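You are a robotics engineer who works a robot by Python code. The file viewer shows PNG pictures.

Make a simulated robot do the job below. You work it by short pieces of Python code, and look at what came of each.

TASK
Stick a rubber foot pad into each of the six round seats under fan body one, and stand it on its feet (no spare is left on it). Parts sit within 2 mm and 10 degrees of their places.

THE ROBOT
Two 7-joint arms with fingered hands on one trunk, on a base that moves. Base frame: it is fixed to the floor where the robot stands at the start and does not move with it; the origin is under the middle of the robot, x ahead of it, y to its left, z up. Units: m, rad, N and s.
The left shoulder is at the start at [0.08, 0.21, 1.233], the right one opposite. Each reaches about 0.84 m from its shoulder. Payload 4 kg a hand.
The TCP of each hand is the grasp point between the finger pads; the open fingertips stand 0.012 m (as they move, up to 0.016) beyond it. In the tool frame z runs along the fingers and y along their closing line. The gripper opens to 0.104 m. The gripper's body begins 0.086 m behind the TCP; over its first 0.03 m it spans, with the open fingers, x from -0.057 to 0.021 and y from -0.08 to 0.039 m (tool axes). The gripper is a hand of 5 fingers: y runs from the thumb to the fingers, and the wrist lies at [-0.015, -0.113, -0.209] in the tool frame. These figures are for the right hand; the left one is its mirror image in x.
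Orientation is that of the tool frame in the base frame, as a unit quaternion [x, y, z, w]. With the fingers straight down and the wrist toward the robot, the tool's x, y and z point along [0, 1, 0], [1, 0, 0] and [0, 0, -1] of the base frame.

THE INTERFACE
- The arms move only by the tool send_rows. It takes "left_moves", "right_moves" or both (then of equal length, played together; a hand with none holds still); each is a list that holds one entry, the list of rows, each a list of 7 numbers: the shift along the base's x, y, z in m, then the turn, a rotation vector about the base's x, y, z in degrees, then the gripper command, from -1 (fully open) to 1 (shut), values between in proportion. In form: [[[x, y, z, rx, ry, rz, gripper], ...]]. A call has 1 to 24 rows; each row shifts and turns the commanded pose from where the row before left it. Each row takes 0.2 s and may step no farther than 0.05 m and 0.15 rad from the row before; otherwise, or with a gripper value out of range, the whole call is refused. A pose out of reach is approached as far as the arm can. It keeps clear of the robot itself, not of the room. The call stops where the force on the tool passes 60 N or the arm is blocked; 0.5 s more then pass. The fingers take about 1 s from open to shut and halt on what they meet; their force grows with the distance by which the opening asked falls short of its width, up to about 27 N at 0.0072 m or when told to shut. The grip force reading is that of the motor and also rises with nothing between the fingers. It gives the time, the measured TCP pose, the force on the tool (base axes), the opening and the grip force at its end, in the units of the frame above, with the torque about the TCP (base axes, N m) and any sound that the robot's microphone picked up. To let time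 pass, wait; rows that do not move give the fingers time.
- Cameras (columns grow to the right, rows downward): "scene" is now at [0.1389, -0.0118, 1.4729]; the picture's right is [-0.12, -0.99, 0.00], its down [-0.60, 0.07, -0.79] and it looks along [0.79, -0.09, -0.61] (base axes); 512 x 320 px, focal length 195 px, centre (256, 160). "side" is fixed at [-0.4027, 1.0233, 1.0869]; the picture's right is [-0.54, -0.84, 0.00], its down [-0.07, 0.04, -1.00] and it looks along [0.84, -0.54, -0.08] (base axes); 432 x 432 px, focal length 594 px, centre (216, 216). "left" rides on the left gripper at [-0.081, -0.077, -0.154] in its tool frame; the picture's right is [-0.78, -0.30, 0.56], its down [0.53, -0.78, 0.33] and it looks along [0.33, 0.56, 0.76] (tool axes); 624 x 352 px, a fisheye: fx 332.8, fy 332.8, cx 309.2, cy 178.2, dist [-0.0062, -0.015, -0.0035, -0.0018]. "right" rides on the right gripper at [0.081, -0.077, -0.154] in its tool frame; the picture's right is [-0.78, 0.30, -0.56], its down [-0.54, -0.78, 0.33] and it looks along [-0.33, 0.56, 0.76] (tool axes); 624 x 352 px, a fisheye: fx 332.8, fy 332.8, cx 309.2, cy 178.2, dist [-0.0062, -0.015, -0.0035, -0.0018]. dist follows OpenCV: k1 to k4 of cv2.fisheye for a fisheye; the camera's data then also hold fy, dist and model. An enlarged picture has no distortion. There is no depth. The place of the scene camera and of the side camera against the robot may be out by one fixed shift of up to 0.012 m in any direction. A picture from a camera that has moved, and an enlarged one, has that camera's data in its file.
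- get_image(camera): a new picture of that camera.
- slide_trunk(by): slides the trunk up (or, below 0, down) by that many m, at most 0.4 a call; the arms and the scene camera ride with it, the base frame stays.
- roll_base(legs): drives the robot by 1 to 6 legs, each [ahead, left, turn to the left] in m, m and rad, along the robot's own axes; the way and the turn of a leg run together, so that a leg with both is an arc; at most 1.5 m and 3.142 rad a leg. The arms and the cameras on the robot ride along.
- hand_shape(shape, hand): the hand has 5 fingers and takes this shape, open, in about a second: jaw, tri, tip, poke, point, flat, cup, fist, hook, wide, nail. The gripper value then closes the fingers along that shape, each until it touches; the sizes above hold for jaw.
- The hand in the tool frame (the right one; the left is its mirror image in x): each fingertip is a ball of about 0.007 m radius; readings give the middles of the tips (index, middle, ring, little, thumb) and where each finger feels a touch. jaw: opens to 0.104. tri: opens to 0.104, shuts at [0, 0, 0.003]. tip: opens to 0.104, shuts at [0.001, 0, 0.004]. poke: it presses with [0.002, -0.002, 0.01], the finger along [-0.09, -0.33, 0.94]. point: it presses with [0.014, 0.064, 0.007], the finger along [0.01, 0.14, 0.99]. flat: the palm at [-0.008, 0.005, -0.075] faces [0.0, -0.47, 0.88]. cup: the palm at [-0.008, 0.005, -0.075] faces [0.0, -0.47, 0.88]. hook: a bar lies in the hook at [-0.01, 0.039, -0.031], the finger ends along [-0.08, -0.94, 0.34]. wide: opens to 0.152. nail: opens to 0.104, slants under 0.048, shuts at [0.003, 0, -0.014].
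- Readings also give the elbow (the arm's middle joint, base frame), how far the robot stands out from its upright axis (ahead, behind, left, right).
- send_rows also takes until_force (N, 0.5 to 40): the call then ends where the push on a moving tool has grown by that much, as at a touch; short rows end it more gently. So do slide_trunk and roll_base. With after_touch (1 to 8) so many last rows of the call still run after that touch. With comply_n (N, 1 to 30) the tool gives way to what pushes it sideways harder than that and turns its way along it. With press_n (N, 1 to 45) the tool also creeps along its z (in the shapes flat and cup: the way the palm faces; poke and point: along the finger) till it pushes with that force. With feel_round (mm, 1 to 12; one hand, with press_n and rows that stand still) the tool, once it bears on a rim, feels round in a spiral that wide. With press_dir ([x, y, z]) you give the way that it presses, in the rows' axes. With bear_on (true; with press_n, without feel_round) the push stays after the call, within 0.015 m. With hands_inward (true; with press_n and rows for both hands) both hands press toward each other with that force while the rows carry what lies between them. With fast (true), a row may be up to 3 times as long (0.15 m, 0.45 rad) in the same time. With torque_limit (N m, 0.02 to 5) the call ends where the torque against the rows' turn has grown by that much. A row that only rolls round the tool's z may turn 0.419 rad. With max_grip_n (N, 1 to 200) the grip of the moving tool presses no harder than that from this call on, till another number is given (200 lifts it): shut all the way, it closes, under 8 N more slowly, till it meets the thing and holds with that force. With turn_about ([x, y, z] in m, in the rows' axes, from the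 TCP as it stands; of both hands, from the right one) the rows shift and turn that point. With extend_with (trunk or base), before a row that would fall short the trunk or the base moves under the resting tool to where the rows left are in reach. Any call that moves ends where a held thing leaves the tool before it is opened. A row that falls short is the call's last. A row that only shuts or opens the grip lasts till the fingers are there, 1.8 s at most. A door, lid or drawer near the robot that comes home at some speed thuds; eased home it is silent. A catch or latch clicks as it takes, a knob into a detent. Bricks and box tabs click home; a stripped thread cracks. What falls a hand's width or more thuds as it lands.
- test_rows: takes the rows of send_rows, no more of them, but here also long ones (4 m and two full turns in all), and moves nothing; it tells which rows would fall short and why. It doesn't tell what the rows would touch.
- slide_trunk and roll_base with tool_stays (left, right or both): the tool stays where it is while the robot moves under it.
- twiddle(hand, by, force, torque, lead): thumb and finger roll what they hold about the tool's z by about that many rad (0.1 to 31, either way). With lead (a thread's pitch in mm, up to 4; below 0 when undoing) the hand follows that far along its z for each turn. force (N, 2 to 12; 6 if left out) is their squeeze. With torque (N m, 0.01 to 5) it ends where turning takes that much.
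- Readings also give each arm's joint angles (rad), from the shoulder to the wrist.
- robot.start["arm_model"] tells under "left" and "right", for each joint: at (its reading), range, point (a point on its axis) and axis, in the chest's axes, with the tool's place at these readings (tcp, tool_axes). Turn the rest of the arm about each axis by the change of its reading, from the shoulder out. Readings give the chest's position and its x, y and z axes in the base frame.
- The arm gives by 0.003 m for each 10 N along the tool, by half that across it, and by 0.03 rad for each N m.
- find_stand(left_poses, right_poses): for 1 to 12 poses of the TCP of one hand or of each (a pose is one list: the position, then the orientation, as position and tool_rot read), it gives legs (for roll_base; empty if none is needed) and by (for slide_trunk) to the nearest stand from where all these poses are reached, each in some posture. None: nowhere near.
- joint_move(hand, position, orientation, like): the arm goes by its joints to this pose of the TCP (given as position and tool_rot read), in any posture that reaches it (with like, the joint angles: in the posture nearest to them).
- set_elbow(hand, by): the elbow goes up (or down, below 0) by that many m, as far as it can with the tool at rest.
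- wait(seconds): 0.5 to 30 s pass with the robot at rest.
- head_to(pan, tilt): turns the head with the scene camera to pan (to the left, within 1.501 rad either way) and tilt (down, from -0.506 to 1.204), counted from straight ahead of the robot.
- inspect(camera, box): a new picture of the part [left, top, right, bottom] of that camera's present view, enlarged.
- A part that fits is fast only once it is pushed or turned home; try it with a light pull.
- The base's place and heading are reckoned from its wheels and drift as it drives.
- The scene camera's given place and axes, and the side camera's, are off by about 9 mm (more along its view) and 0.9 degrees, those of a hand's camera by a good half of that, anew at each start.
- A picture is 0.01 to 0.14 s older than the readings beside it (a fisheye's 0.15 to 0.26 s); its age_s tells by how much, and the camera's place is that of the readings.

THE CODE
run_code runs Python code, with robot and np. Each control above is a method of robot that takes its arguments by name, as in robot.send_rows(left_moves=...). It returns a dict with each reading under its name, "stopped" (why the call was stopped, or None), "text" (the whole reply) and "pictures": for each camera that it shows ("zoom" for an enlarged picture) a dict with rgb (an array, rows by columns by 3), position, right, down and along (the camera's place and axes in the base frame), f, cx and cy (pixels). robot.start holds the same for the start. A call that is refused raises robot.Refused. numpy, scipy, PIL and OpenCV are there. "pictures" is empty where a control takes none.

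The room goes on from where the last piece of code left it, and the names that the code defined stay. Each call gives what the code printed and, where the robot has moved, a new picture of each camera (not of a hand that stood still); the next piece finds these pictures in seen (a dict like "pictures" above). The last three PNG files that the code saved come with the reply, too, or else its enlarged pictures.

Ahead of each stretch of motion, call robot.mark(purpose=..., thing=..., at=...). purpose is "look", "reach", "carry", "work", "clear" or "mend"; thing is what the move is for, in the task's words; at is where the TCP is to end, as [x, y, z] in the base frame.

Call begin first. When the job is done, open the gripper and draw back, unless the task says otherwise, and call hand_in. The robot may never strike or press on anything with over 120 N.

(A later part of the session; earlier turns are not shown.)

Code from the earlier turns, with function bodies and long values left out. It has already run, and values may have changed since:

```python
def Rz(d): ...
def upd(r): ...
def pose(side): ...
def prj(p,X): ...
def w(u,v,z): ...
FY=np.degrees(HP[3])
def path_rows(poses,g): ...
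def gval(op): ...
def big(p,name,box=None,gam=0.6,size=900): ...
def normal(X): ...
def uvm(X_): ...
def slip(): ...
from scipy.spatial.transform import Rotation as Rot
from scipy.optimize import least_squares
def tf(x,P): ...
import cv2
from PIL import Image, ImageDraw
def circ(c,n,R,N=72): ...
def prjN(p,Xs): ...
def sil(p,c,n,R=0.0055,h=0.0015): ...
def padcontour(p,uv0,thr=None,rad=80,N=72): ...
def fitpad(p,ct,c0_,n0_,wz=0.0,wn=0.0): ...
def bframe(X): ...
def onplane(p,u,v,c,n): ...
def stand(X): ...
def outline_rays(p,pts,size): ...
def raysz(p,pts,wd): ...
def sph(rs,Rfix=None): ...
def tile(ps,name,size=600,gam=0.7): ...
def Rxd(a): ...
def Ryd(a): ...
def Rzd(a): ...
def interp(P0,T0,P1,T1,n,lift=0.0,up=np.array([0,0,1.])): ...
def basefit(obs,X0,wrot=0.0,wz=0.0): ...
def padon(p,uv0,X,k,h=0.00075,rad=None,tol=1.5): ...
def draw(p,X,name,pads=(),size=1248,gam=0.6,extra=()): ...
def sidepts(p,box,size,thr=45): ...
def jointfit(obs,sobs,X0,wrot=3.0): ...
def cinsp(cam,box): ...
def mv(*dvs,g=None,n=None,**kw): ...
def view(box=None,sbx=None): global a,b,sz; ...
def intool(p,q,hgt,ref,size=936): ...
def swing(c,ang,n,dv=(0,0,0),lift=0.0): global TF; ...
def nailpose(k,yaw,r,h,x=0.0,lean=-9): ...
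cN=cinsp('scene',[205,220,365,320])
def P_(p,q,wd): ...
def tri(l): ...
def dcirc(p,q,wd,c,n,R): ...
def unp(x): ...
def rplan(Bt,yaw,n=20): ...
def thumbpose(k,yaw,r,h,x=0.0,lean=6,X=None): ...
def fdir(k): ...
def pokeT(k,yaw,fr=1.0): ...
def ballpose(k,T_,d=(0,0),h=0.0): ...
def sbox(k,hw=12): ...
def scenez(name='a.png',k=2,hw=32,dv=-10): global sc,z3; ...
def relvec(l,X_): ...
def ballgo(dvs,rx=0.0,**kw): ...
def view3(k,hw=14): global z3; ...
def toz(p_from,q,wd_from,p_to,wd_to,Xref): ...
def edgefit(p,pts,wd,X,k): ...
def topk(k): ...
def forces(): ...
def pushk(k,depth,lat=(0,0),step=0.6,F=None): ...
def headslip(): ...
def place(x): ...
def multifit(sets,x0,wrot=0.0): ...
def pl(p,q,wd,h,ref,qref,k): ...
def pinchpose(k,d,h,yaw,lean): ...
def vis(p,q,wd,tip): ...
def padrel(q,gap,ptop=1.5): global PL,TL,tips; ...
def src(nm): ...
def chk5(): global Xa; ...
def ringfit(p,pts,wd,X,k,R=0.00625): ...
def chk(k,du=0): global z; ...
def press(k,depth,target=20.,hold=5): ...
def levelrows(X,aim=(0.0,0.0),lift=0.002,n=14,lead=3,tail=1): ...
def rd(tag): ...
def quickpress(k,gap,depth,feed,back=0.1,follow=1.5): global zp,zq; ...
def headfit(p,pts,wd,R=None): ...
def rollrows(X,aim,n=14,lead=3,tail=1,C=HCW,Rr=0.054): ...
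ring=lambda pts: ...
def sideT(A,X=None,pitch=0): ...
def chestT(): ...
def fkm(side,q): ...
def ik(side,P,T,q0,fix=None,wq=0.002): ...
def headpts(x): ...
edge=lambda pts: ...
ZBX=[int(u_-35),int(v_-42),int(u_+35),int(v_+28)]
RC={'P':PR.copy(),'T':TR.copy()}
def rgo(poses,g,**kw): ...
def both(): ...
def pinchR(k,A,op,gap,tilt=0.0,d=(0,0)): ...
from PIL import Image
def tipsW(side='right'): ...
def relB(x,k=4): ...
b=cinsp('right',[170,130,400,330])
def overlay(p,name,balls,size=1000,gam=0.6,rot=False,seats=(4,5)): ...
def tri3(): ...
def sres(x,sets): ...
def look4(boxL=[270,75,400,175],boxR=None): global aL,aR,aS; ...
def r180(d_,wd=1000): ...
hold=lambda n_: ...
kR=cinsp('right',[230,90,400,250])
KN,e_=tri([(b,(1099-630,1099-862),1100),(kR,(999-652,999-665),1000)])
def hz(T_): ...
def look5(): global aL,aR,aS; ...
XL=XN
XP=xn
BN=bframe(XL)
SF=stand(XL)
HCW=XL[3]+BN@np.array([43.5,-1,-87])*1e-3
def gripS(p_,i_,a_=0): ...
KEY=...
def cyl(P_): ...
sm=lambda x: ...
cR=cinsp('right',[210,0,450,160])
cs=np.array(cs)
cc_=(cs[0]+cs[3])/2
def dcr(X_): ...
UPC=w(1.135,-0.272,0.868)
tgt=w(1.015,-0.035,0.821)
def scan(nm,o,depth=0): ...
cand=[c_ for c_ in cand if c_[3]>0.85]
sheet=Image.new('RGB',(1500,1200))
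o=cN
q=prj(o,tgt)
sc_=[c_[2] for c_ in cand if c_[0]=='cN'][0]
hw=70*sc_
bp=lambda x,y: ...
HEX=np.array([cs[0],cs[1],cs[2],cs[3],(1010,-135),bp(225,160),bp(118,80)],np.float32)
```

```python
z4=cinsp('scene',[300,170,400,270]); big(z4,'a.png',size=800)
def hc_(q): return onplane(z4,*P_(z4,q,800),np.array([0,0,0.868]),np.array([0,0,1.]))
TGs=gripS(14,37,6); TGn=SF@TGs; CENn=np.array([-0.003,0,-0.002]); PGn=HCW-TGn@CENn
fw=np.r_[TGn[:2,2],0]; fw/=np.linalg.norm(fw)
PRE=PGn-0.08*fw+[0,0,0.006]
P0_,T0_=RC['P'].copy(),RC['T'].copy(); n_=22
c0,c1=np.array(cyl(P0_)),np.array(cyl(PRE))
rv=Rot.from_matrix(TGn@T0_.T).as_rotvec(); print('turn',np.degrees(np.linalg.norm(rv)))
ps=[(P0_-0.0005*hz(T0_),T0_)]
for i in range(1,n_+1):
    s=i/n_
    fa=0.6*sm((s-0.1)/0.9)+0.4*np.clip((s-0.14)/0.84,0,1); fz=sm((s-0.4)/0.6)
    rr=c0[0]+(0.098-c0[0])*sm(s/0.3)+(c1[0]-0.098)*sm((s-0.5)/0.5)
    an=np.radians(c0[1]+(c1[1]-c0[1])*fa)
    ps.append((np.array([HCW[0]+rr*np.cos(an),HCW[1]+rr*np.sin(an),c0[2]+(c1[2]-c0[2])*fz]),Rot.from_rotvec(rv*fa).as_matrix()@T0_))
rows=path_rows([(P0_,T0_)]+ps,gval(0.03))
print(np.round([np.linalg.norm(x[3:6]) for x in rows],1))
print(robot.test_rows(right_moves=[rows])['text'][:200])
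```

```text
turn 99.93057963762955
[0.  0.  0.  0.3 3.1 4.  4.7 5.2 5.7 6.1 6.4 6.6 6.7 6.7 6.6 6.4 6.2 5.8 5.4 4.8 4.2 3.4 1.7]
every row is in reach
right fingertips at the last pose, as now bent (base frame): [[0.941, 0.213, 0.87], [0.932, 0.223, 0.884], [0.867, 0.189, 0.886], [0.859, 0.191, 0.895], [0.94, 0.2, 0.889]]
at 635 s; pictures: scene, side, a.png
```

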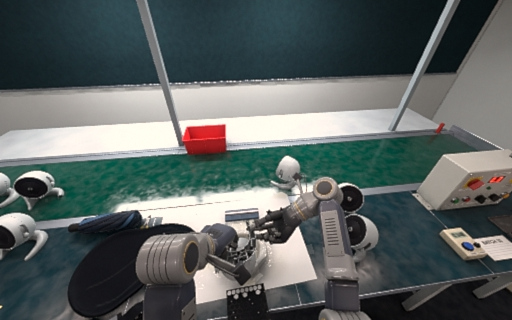

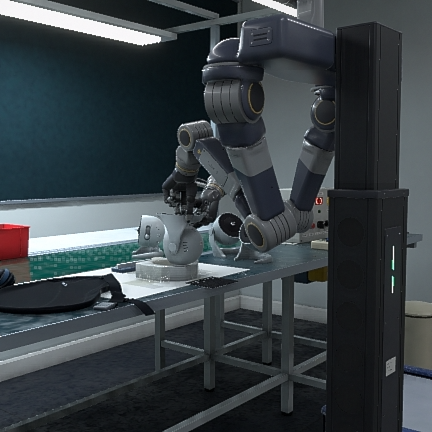

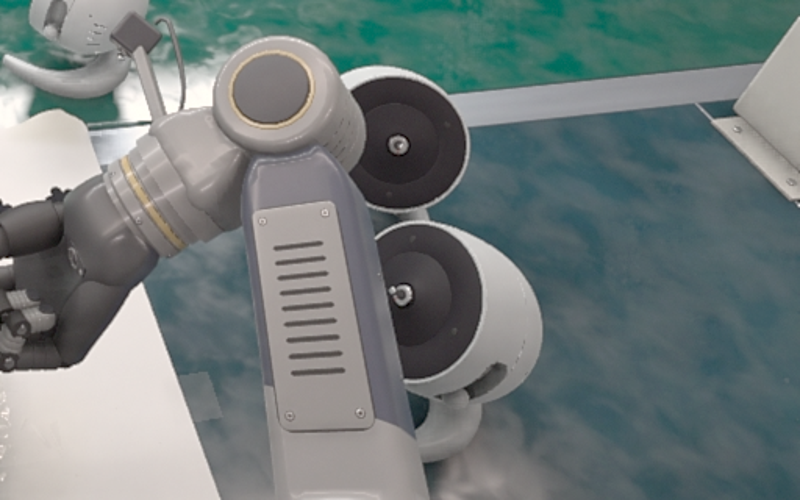

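```python
NB=[hc_((455,315)),hc_((392,140))]; print([uvm(x) for x in NB])
for p_,t_ in ps[::2]:
    cm=p_+t_@np.array([0.088,-0.082,-0.165]); wr=p_+t_@np.array(KEY['wrist'])
    print(uvm(p_),'cam',uvm(cm),[round(np.linalg.norm(cm-x)*1e3-65-25) for x in NB],'wrist',uvm(wr),[round(np.linalg.norm(wr-x)*1e3-65-48) for x in NB],'kn',dcr(p_+t_@np.array([0.008,0.05,-0.02])))
```

```text
[array([1067. , -495.9,  868. ]), array([1217. , -530.6,  868. ])]
[1072.2 -130.8  956.3] cam [1184.5 -280.4 1038. ] [209, 214] wrist [1089.7 -342.5 1063.6] [137, 187] kn 85.2
[1076.9 -136.   956.3] cam [1189.3 -285.6 1038. ] [207, 209] wrist [1094.5 -347.7 1063.6] [134, 181] kn 85.2
[1081.7 -151.2  956.3] cam [1189.  -308.1 1030.8] [187, 187] wrist [1092.1 -366.6 1057. ] [117, 167] kn 84.4
[1072.6 -169.4  956.3] cam [1164.8 -342.8 1012.1] [142, 152] wrist [1063.4 -391.8 1040.5] [89, 156] kn 82.8
[1051.  -177.6  956.3] cam [1120.2 -367.   988.4] [94, 135] wrist [1014.9 -403.8 1021. ] [73, 170] kn 81.9
[1024.8 -179.6  954.5] cam [1063.1 -380.1  960.7] [58, 144] wrist [ 956.  -403.   999.6] [83, 206] kn 84.0
[ 997.5 -173.6  945.2] cam [ 999.4 -376.9  926.2] [59, 183] wrist [ 893.6 -385.9  973.5] [118, 257] kn 81.3
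[ 974.8 -157.8  930.6] cam [ 938.1 -354.6  890.1] [103, 241] wrist [ 836.9 -351.2  947.2] [170, 315] kn 76.8
[ 960.4 -136.9  913.7] cam [ 887.4 -319.2  857.6] [162, 302] wrist [ 793.3 -306.1  924.5] [225, 370] kn 77.8
[ 954.3 -116.4  897.8] cam [ 850.6 -279.5  832.2] [218, 356] wrist [ 764.7 -259.9  907.9] [273, 416] kn 75.5
[ 953.4 -100.1  886. ] cam [ 826.8 -244.2  815.9] [262, 397] wrist [ 748.6 -220.9  898.6] [309, 449] kn 71.6
[953.6 -91.3 881.4] cam [ 815.1 -223.3  810.1] [286, 419] wrist [ 741.6 -198.6  896.7] [329, 468] kn 71.2
at 635 s; pictures: none, as the robot has not moved
```

```python
robot.mark(purpose='clear',thing='rubber foot pad in seat 6 of fan body one',at=list(map(float,RC['P'])))
for f_ in (10,2): rgo(hold(1),1.0,max_grip_n=f_)
robot.mark(purpose='reach',thing='fan body one (its head, to turn it upright)',at=list(map(float,PRE)))
r=rgo(ps,gval(0.03))
both(); print(uvm(pose('right')[0]),uvm(RC['P']),r['right_elbow'],r['right_joint angles'])
aL=cinsp('left',[255,70,385,270]); draw(aL,XL,'a.png',size=1000)
aS=cinsp('side',ZBX); big(aS,'c.png',size=1000)
```

```text
L [0.2 0.7 0.6] 27.5 0.0233 R [-0.6 -0.2 -0.2] 0.1 0.0303 
 R tips [[0.0089, 0.0221, 0.0044], [-0.0082, 0.0222, 0.0038], [-0.0248, -0.0059, -0.0553], [-0.0362, -0.0079, -0.0619], [-0.0004, -0.0233, 0.0029]] 
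 touch None
[952.9 -91.7 883.6] [953.6 -91.3 881.4] [0.5217, -0.0752, 1.0319] [0.342, -0.805, -0.443, 1.772, 1.876, -0.609, 1.686]
at 643 s; pictures: scene, right, side, a.png, c.png
```

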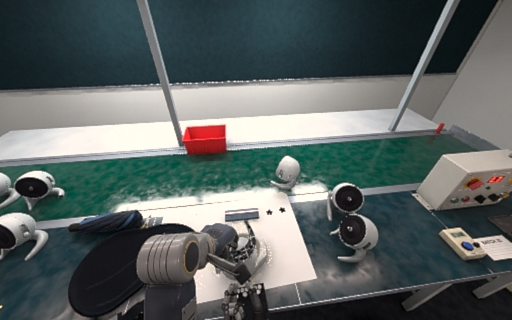

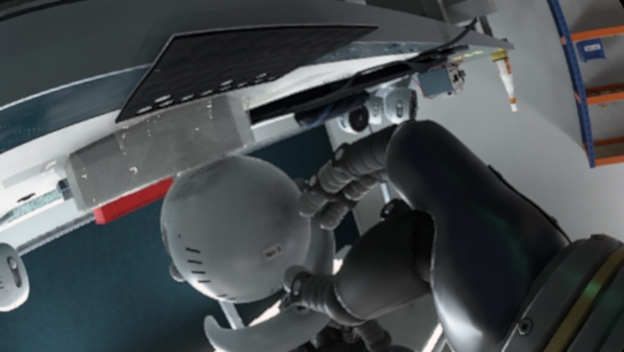

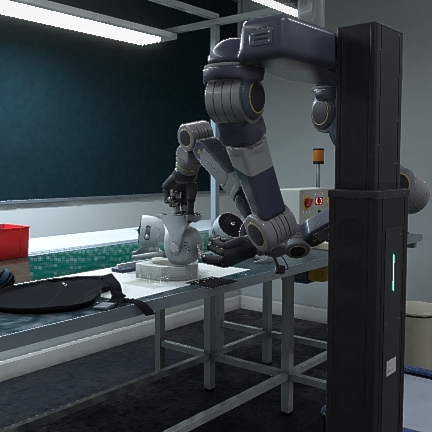

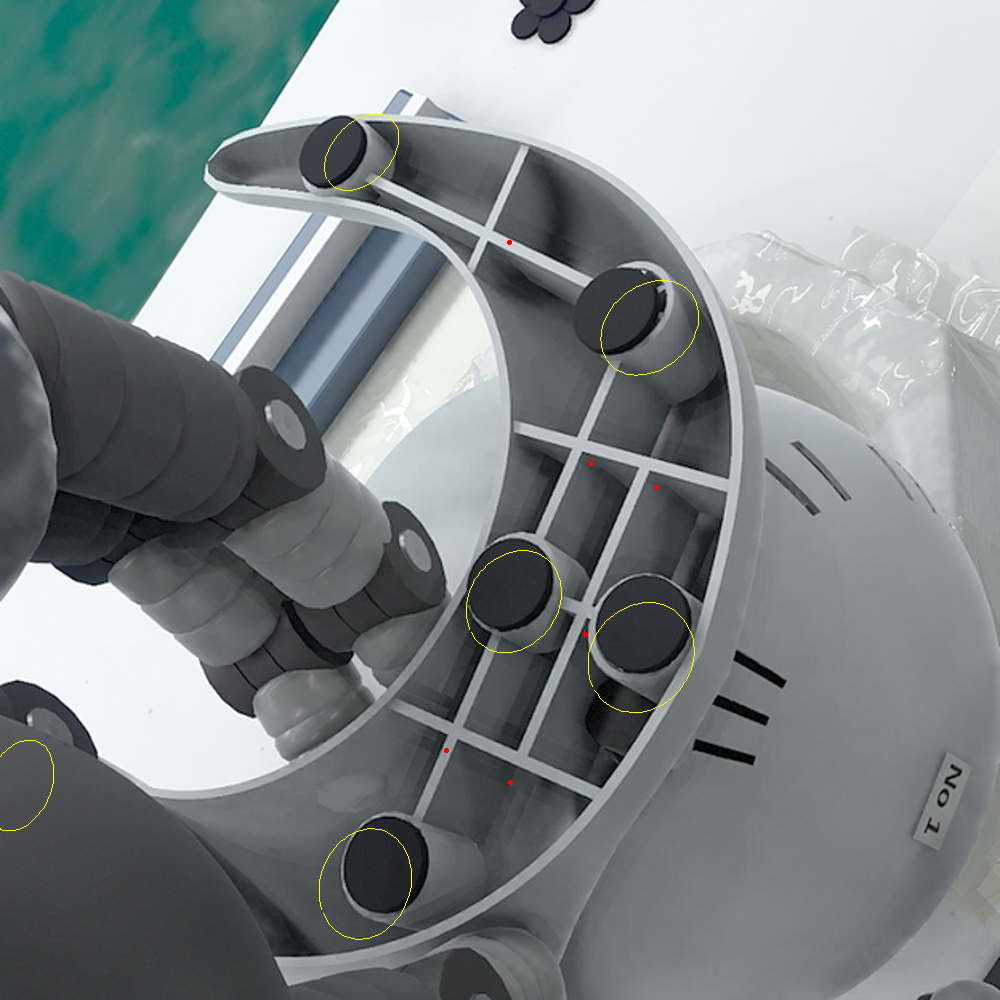

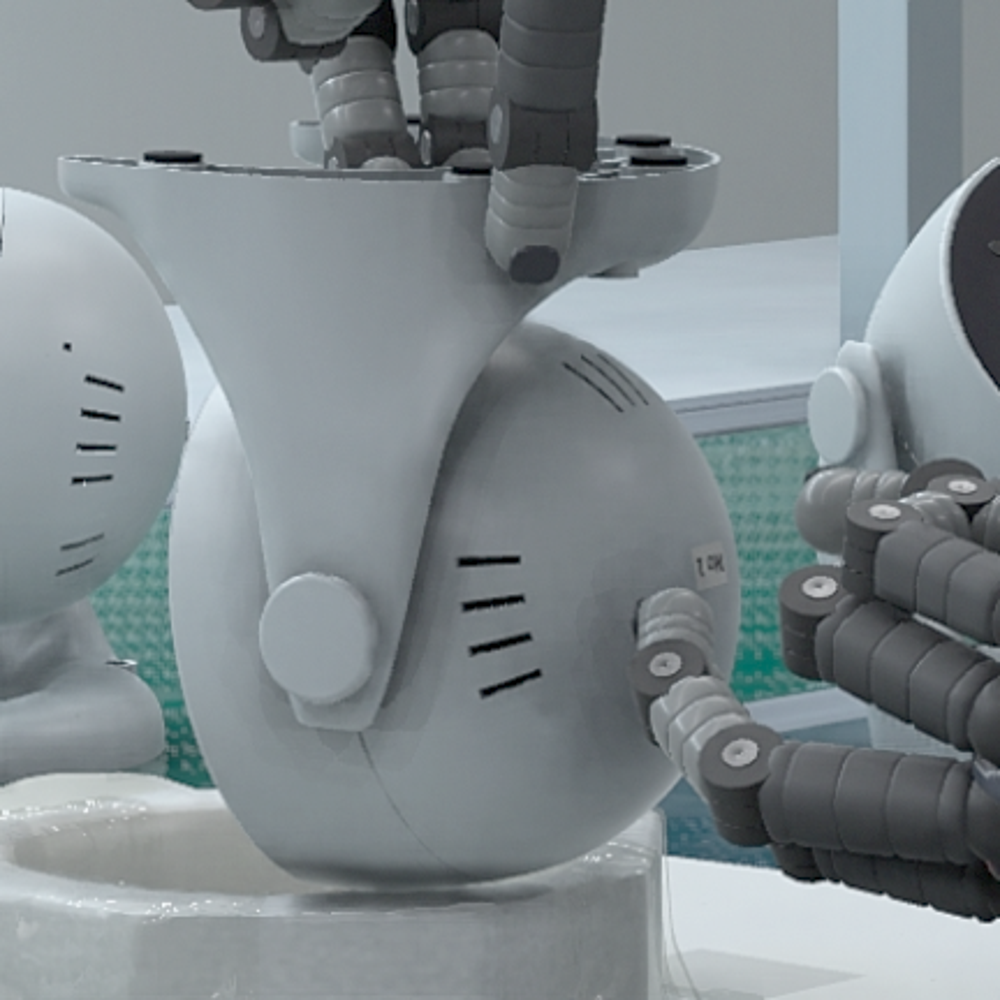

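```python
upd(robot.hand_shape(shape='wide',hand='right')); both()
aL=cinsp('left',[255,70,385,270]); aR=cinsp('right',[140,130,370,352]); aS=cinsp('side',ZBX)
XN,xn=multifit([(aL,1000,{7:(582,444),10:(644,466),8:(485,237),9:(584,608),6:(455,732),11:(522,760),5:(338,157)},0.3,False)],XP,wrot=0.3)
print(np.round((XN-XL)[:6]@BN*1e3,1))
for k_,q in {5:(333,153),4:(617,311),2:(511,586),3:(644,622),1:(385,864)}.items(): print(k_,padon(aL,P_(aL,q,1000),XN,k_)[:3])
draw(aL,XN,'a.png',size=1000)
overlay(aR,'b.png',[(t,'cyan') for t in tipsW()]+[(HCW,'red')],rot=True); overlay(aS,'c.png',[(t,'cyan') for t in tipsW()]+[(HCW,'red')])
```

```text
L [ 0.9 -0.1  0.5] 27.0 0.0233 R [-1.1  0.6  0.7] 0.0 0.1508 
 R tips [[0.0068, 0.0811, -0.0136], [-0.0113, 0.081, -0.0121], [-0.0291, 0.0739, -0.0109], [-0.0458, 0.0715, -0.0304], [-0.0013, -0.0813, -0.0134]] 
 touch None
seat3 [989.7 -97.1 959. ] yaw,pitch(front down +),roll(right down +) [33.5 -1.6  0.4] shifts [] rms 0.61 max 1.1
[[ 1.   0.5 -5.3]
 [ 1.7 -2.5 -4.6]
 [ 3.6 -2.4 -3.4]
 [ 3.6 -3.4 -3.4]
 [ 5.5 -2.3 -2.3]
 [ 6.1  0.7 -2.1]]
5 (array([ 0.17, -0.71]), 72, np.float64(0.08))
4 (array([0.73, 0.82]), 59, np.float64(0.11))
2 (array([-0.25,  0.41]), 70, np.float64(0.07))
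3 (array([-0.74, -0.23]), 72, np.float64(0.05))
1 (array([-0.39, -0.14]), 72, np.float64(0.01))
at 644 s; pictures: scene, right, side, a.png, b.png, c.png
```

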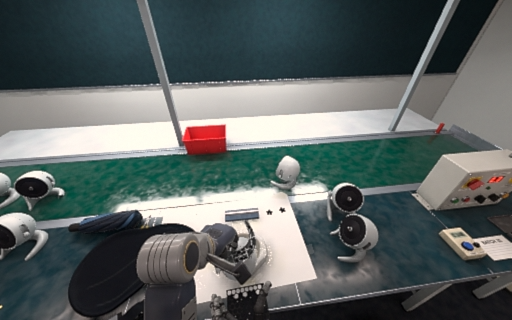

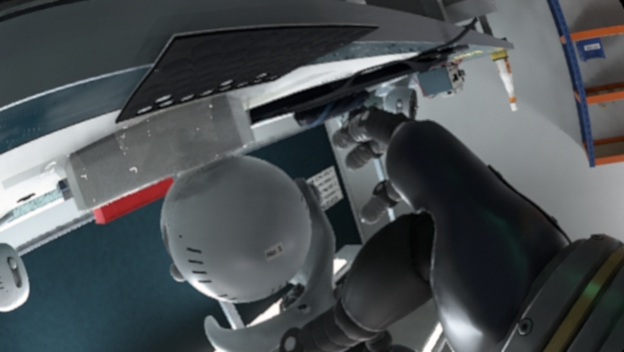

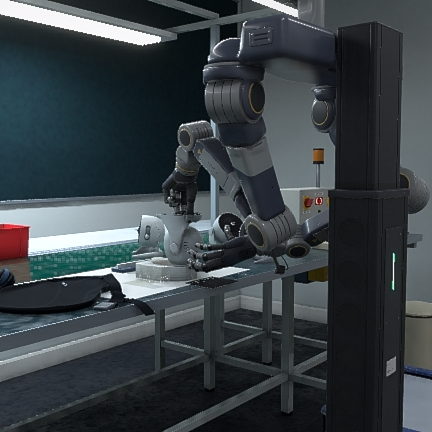

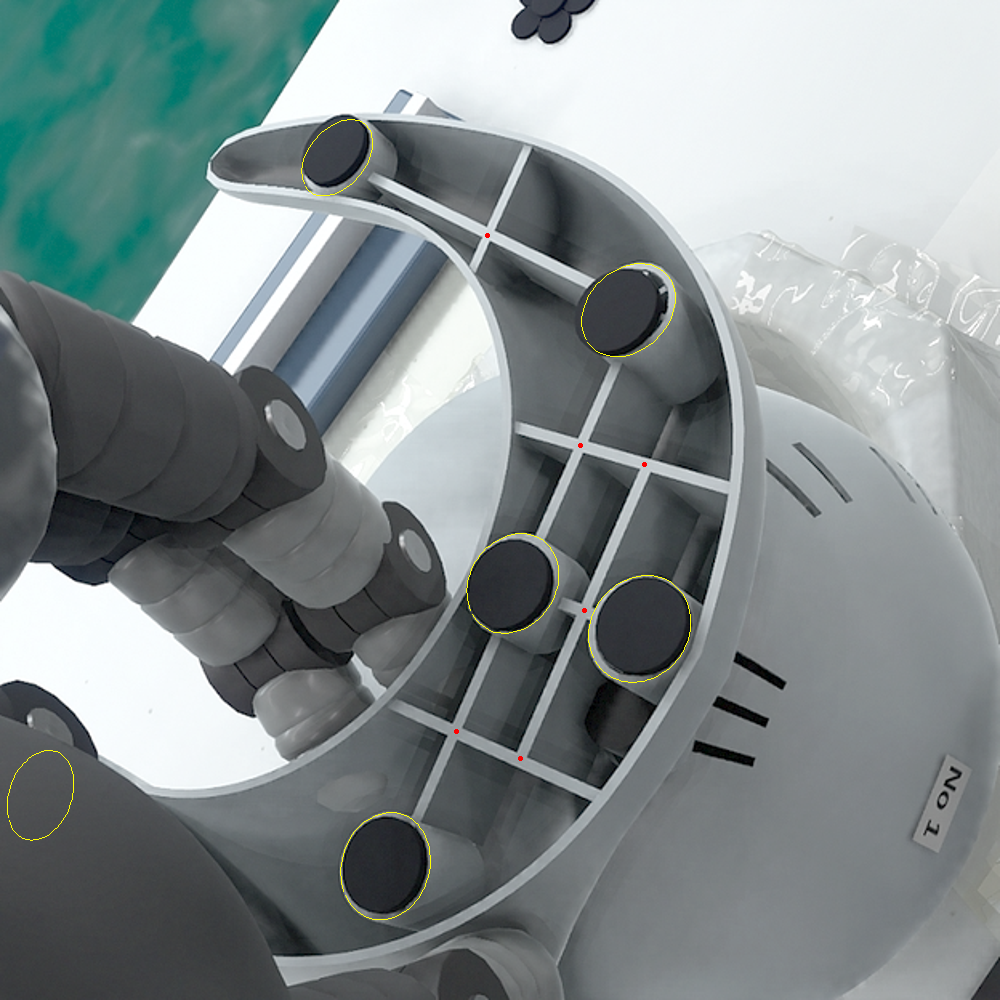

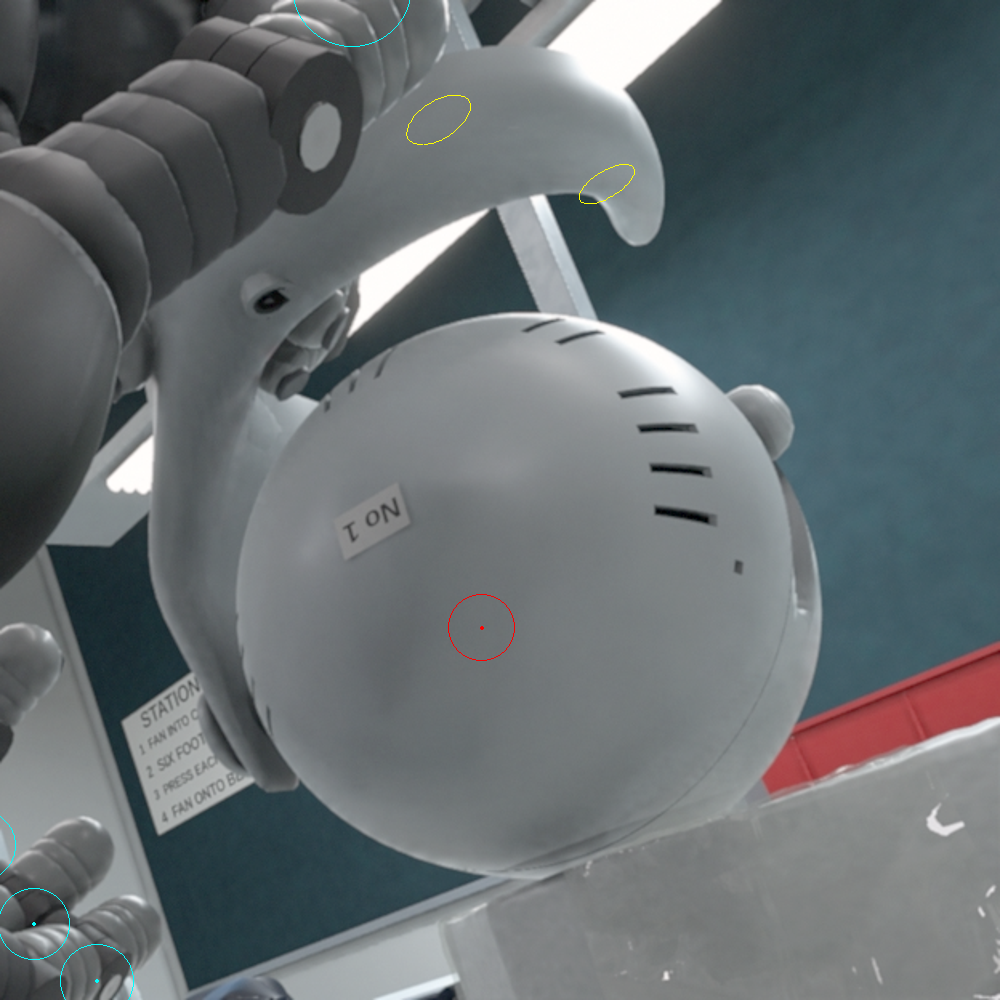

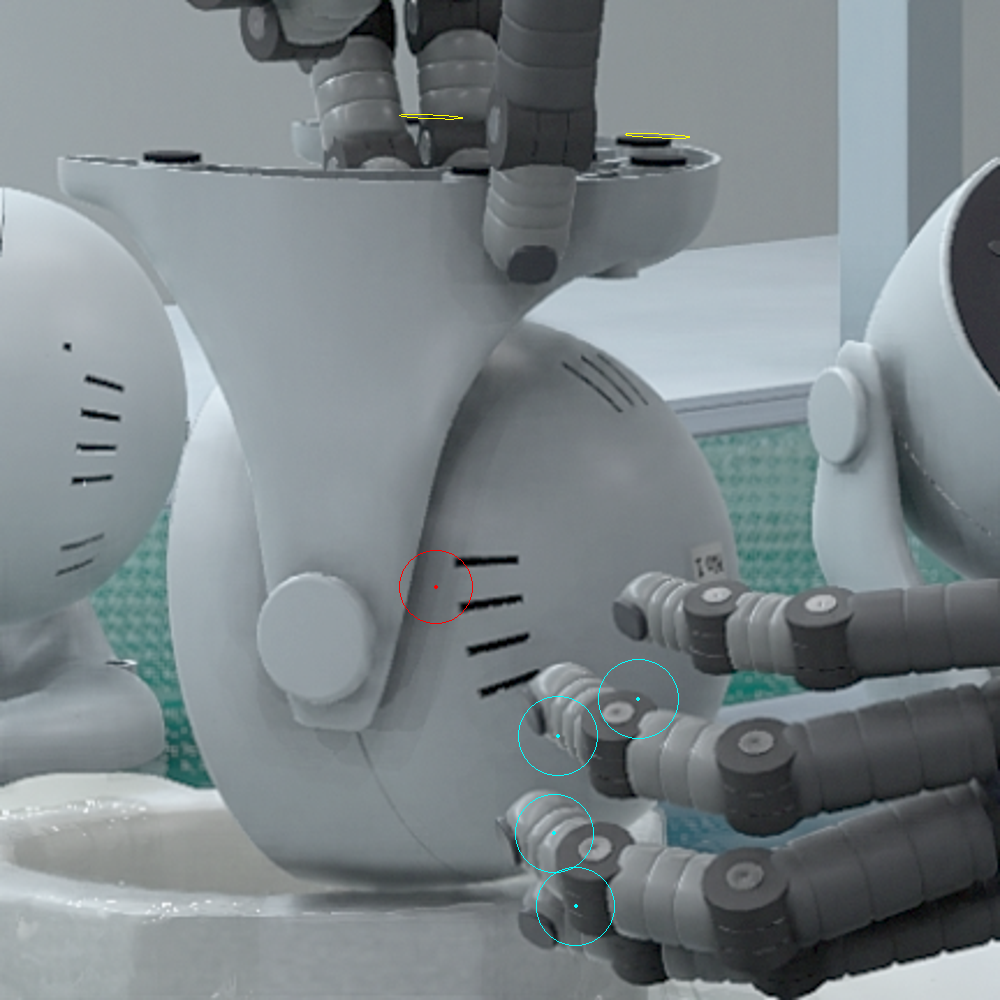

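```python
upd(robot.wait(seconds=0.5)); both()
XL=XN; XP=xn; BN=bframe(XL); nN=normal(XL)
aR=cinsp('right',[140,100,420,352]); aS=cinsp('side',ZBX)
print(uvm(HCW),uvm(XL[3]+BN@np.array([43.5,-1,-87])*1e-3),uvm(pose('right')[0]))
overlay(aR,'b.png',[(t,'cyan') for t in tipsW()]+[(HCW,'red')],rot=True,size=1100)
st=cinsp('right',[300,160,345,215]); big(st,'a.png',size=700); Image.open('a.png').rotate(200).save('a.png')
```

```text
L [-0.3  0.   0.1] 27.3 0.0232 R [-0.  -0.2 -0. ] 0.0 0.1515 
 R tips [[0.0064, 0.0824, -0.0136], [-0.0111, 0.0825, -0.0132], [-0.0278, 0.0837, -0.017], [-0.0464, 0.0778, -0.0371], [0.0013, -0.083, -0.0147]] 
 touch None
[1030.4  -81.8  877.2] [1034.7  -84.7  873.7] [952.9 -91.7 883.7]
at 644 s; pictures: scene, side, b.png, a.png
```

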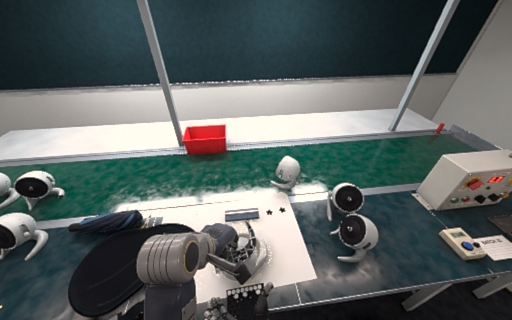

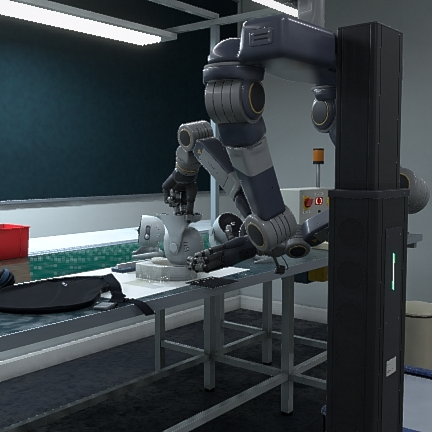

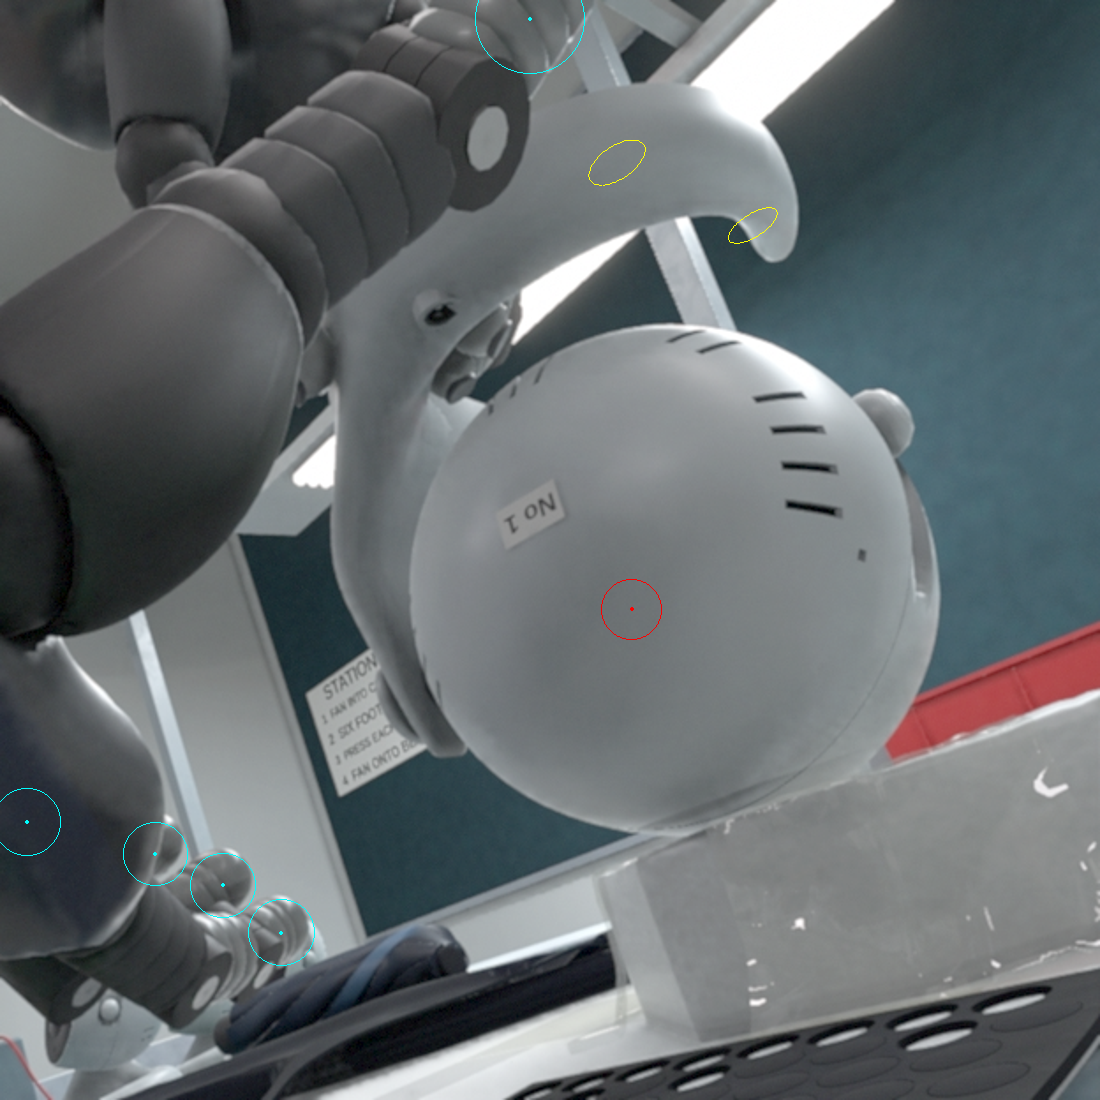

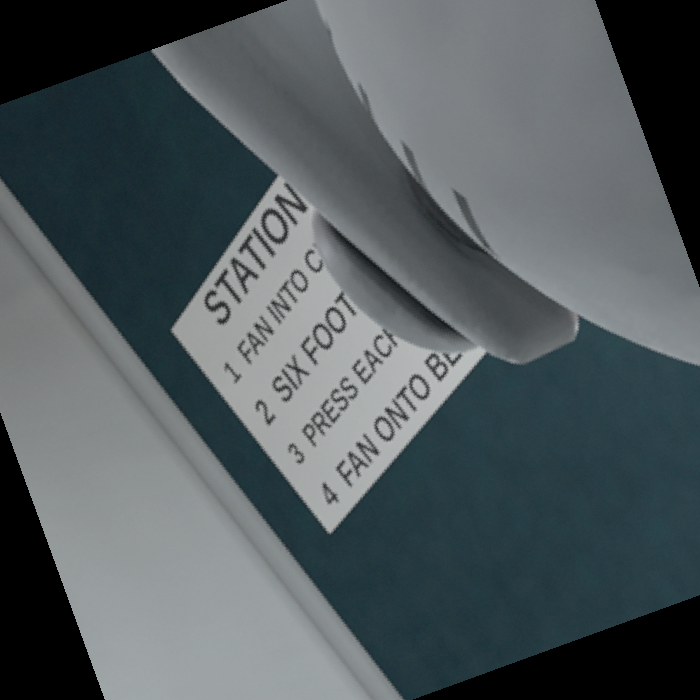

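```python
ptsR=[(410,590),(424,510),(470,428),(550,357),(620,330),(680,324),(760,338),(830,378),(425,680),(470,752),(540,805),(620,830)]
ptsR=[(1099-x,1099-y) for x,y in ptsR]
ptsS=[(540,326),(600,352),(660,402),(705,465),(732,530),(739,580),(500,882),(430,885)]
ptsL=[(765,386),(830,412),(890,455),(940,515),(978,590),(995,670),(994,760),(975,840),(930,925),(880,985)]
sets_=[(aR,ptsR,1100,(0,0)),(aL,ptsL,1000,(0,0)),(aS,ptsS,1000,(0,-17))]
s_=least_squares(lambda x:sres(x,sets_),[43,0,-87,57]); print(s_.x.round(1),s_.fun.round(1)); HC2=XL[3]+BN@s_.x[:3]*1e-3; print(uvm(HC2),uvm(HCW))
s2=least_squares(lambda x:sres(np.r_[x,57],sets_[:1]),[43,0,-87]); print('right only',s2.x.round(1),uvm(XL[3]+BN@s2.x*1e-3),s2.fun.round(1))
KN2,e_=tri([(b,(1099-630,1099-862),1100),(kR,(999-652,999-665),1000),(aR,(1099-882,1099-421),1100)]); print('knob',uvm(KN2),relB(KN2,3),e_, uvm(KN))
cap,e_=tri([(aS,(313,637-17),1000),(aR,(1099-400,1099-705),1100)]); print('cap',uvm(cap),relB(cap,3),e_)
```

```text
[ 40.5  -1.6 -81.6  55.9] [-1.  -0.9 -0.5  1.1  1.9  2.3  2.8  2.8 -0.6 -0.7 -0.6 -0.3 -2.2 -1.5 -1.  -1.  -0.7 -0.7 -0.1  0.7  1.9  3.2 -2.  -1.4 -1.3 -0.8 -0.   0.1  0.4  0.1]
[1031.8  -86.2  879. ] [1030.4  -81.8  877.2]
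right only [ 41.2  -3.8 -81.6] [1033.   -88.1  879. ] [-0.  -0.3 -0.7  0.1  0.3  0.2  0.2 -0.2  0.5  0.3 -0.1 -0.4]
knob [1048.8 -141.2  890.8] [ 42.5 -59.1 -69.3] [np.float64(1.7), np.float64(1.7), np.float64(2.1)] [1055.6 -127.2  882.6]
cap [1006.   -22.1  879.6] [ 32.7  67.  -81.4] [np.float64(0.1), np.float64(0.1)]
at 644 s; pictures: none, as the robot has not moved
```

```python
HCW=w(1.0315,-0.0868,0.879)
SF=stand(XL); TGs=gripS(12,37,0); TGn=SF@TGs; CENn=np.array([-0.003,0,-0.001]); PGn=HCW-TGn@CENn
f=lambda q:PGn+TGn@np.array(q)
print('TCP',uvm(PGn),'cam',uvm(f((0.085,-0.084,-0.163))))
for nm,q,rd in [('idx open',(0.006,0.075,-0.007),7.5),('idx shut',(0.006,0.062,0),7.5),('DIP open',(0.008,0.084,-0.026),9),('DIP shut',(0.008,0.072,-0.018),9)]: print(nm,uvm(f(q)),round(dcr(f(q))-rd,1))
for nm,q in [('thumb open',(0,-0.075,-0.007)),('thumb shut',(0,-0.063,0)),('IP',(0,-0.085,-0.03))]: print(nm,relB(f(q),3),'knob gap',round(np.linalg.norm(f(q)-KN2)*1e3-16,1))
P0_,T0_=RC['P'].copy(),RC['T'].copy(); rv=Rot.from_matrix(TGn@T0_.T).as_rotvec(); n_=12; ps=[]
for i in range(1,n_+1):
    s=i/n_; fa=0.5*sm(s)+0.5*s; P_1=P0_+(PGn-P0_)*fa+np.array([0,0,0.003])*np.sin(np.pi*fa); ps.append((P_1,Rot.from_rotvec(rv*sm(s/0.6)).as_matrix()@T0_))
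for p_,t_ in ps[::2]+ps[-1:]:
    print(np.round((HCW-p_)@t_*1e3,1),'idx',round(dcr(p_+t_@np.array([0.006,0.075,-0.007]))-7.5,1),'cam',uvm(p_+t_@np.array([0.085,-0.084,-0.163])))
print(robot.test_rows(right_moves=[path_rows([(P0_,T0_)]+ps,1-0.136/0.076)])['text'][:100])
```

```text
TCP [1033.5  -88.1  876.9] cam [ 916.8 -242.6  818.9]
idx open [1023.5  -31.9  827.4] 6.0
idx shut [1031.   -40.7  836.6] 8.1
DIP open [1005.8  -30.5  816. ] 17.3
DIP shut [1014.1  -38.2  824.8] 6.5
thumb open [ 25.3 -63.8 -41. ] knob gap 17.5
thumb shut [ 33.6 -54.2 -46.6] knob gap 8.8
IP [  1.5 -71.8 -39.9] knob gap 36.0
[21.   9.6 70.3] idx 56.1 cam [ 821.1 -224.3  814.8]
[19.5  5.9 58.4] idx 49.3 cam [ 839.7 -231.5  818.4]
[16.4  2.7 43.4] idx 40.4 cam [ 863.6 -239.8  822.4]
[10.9  1.4 27.8] idx 29.4 cam [ 885.1 -243.9  823.5]
[ 4.4  0.9 13.7] idx 18.0 cam [ 900.6 -243.3  821.6]
[-1.1  0.2  2.7] idx 9.0 cam [ 912.7 -242.8  819.7]
[-3.  0. -1.] idx 6.0 cam [ 916.8 -242.6  818.9]
every row is in reach
right fingertips at the last pose, as now bent (base frame): [[0.975, 0.288, 0
at 644 s; pictures: scene, side
```

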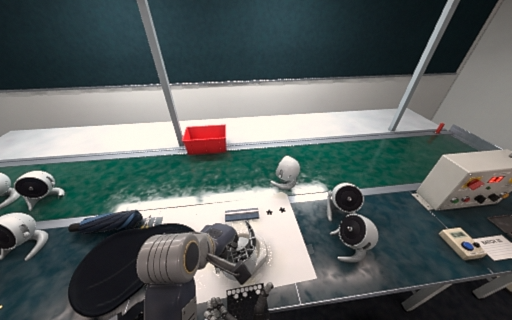

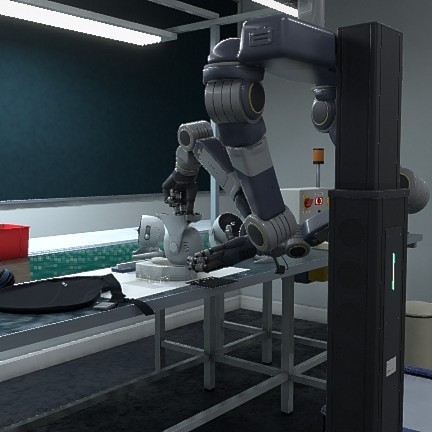

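```python
TGs=gripS(12,39,0); TGn=SF@TGs; CENn=np.array([-0.002,0,0.0]); PGn=HCW-TGn@CENn
rv=Rot.from_matrix(TGn@T0_.T).as_rotvec(); ps=[]
for i in range(1,n_+1):
    s=i/n_; fa=0.5*sm(s)+0.5*s; P_1=P0_+(PGn-P0_)*fa+np.array([0,0,0.002])*np.sin(np.pi*fa); ps.append((P_1,Rot.from_rotvec(rv*sm(s/0.6)).as_matrix()@T0_))
robot.mark(purpose='reach',thing='fan body one (its head, to turn it upright)',at=list(map(float,PGn)))
r=rgo(ps,1-0.136/0.076,until_force=2.0)
upd(robot.wait(seconds=0.5)); both(); print(np.round((pose('right')[0]-RC['P'])*1e3,1), np.round((HCW-pose('right')[0])@pose('right')[1]*1e3,1))
def lookH():
    global aL,aR,aS
    aL=cinsp('left',[240,60,480,330]); overlay(aL,'a.png',[(t,'cyan') for t in tipsW()]+[(HCW,'red')],size=900)
    aR=cinsp('right',[160,80,440,352]); overlay(aR,'b.png',[(t,'cyan') for t in tipsW()]+[(HCW,'red')],rot=True,size=1000)
    aS=cinsp('side',[ZBX[0],ZBX[1]+5,ZBX[2]+15,ZBX[3]+20]); big(aS,'c.png',size=1000)
lookH()
```

```text
L [-0.1 -0.4 -0. ] 26.9 0.0226 R [ 0.5 -0.3  0.5] 2.2 0.1404 
 R tips [[0.005, 0.073, -0.0075], [-0.0109, 0.0749, -0.0072], [-0.028, 0.0749, -0.0112], [-0.0432, 0.0721, -0.0308], [0.0005, -0.0772, -0.0095]] 
 touch None
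[-2.3  0.9  0.9] [ 0.3 -0.8  1.2]
at 649 s; pictures: scene, right, side, a.png, b.png, c.png
```

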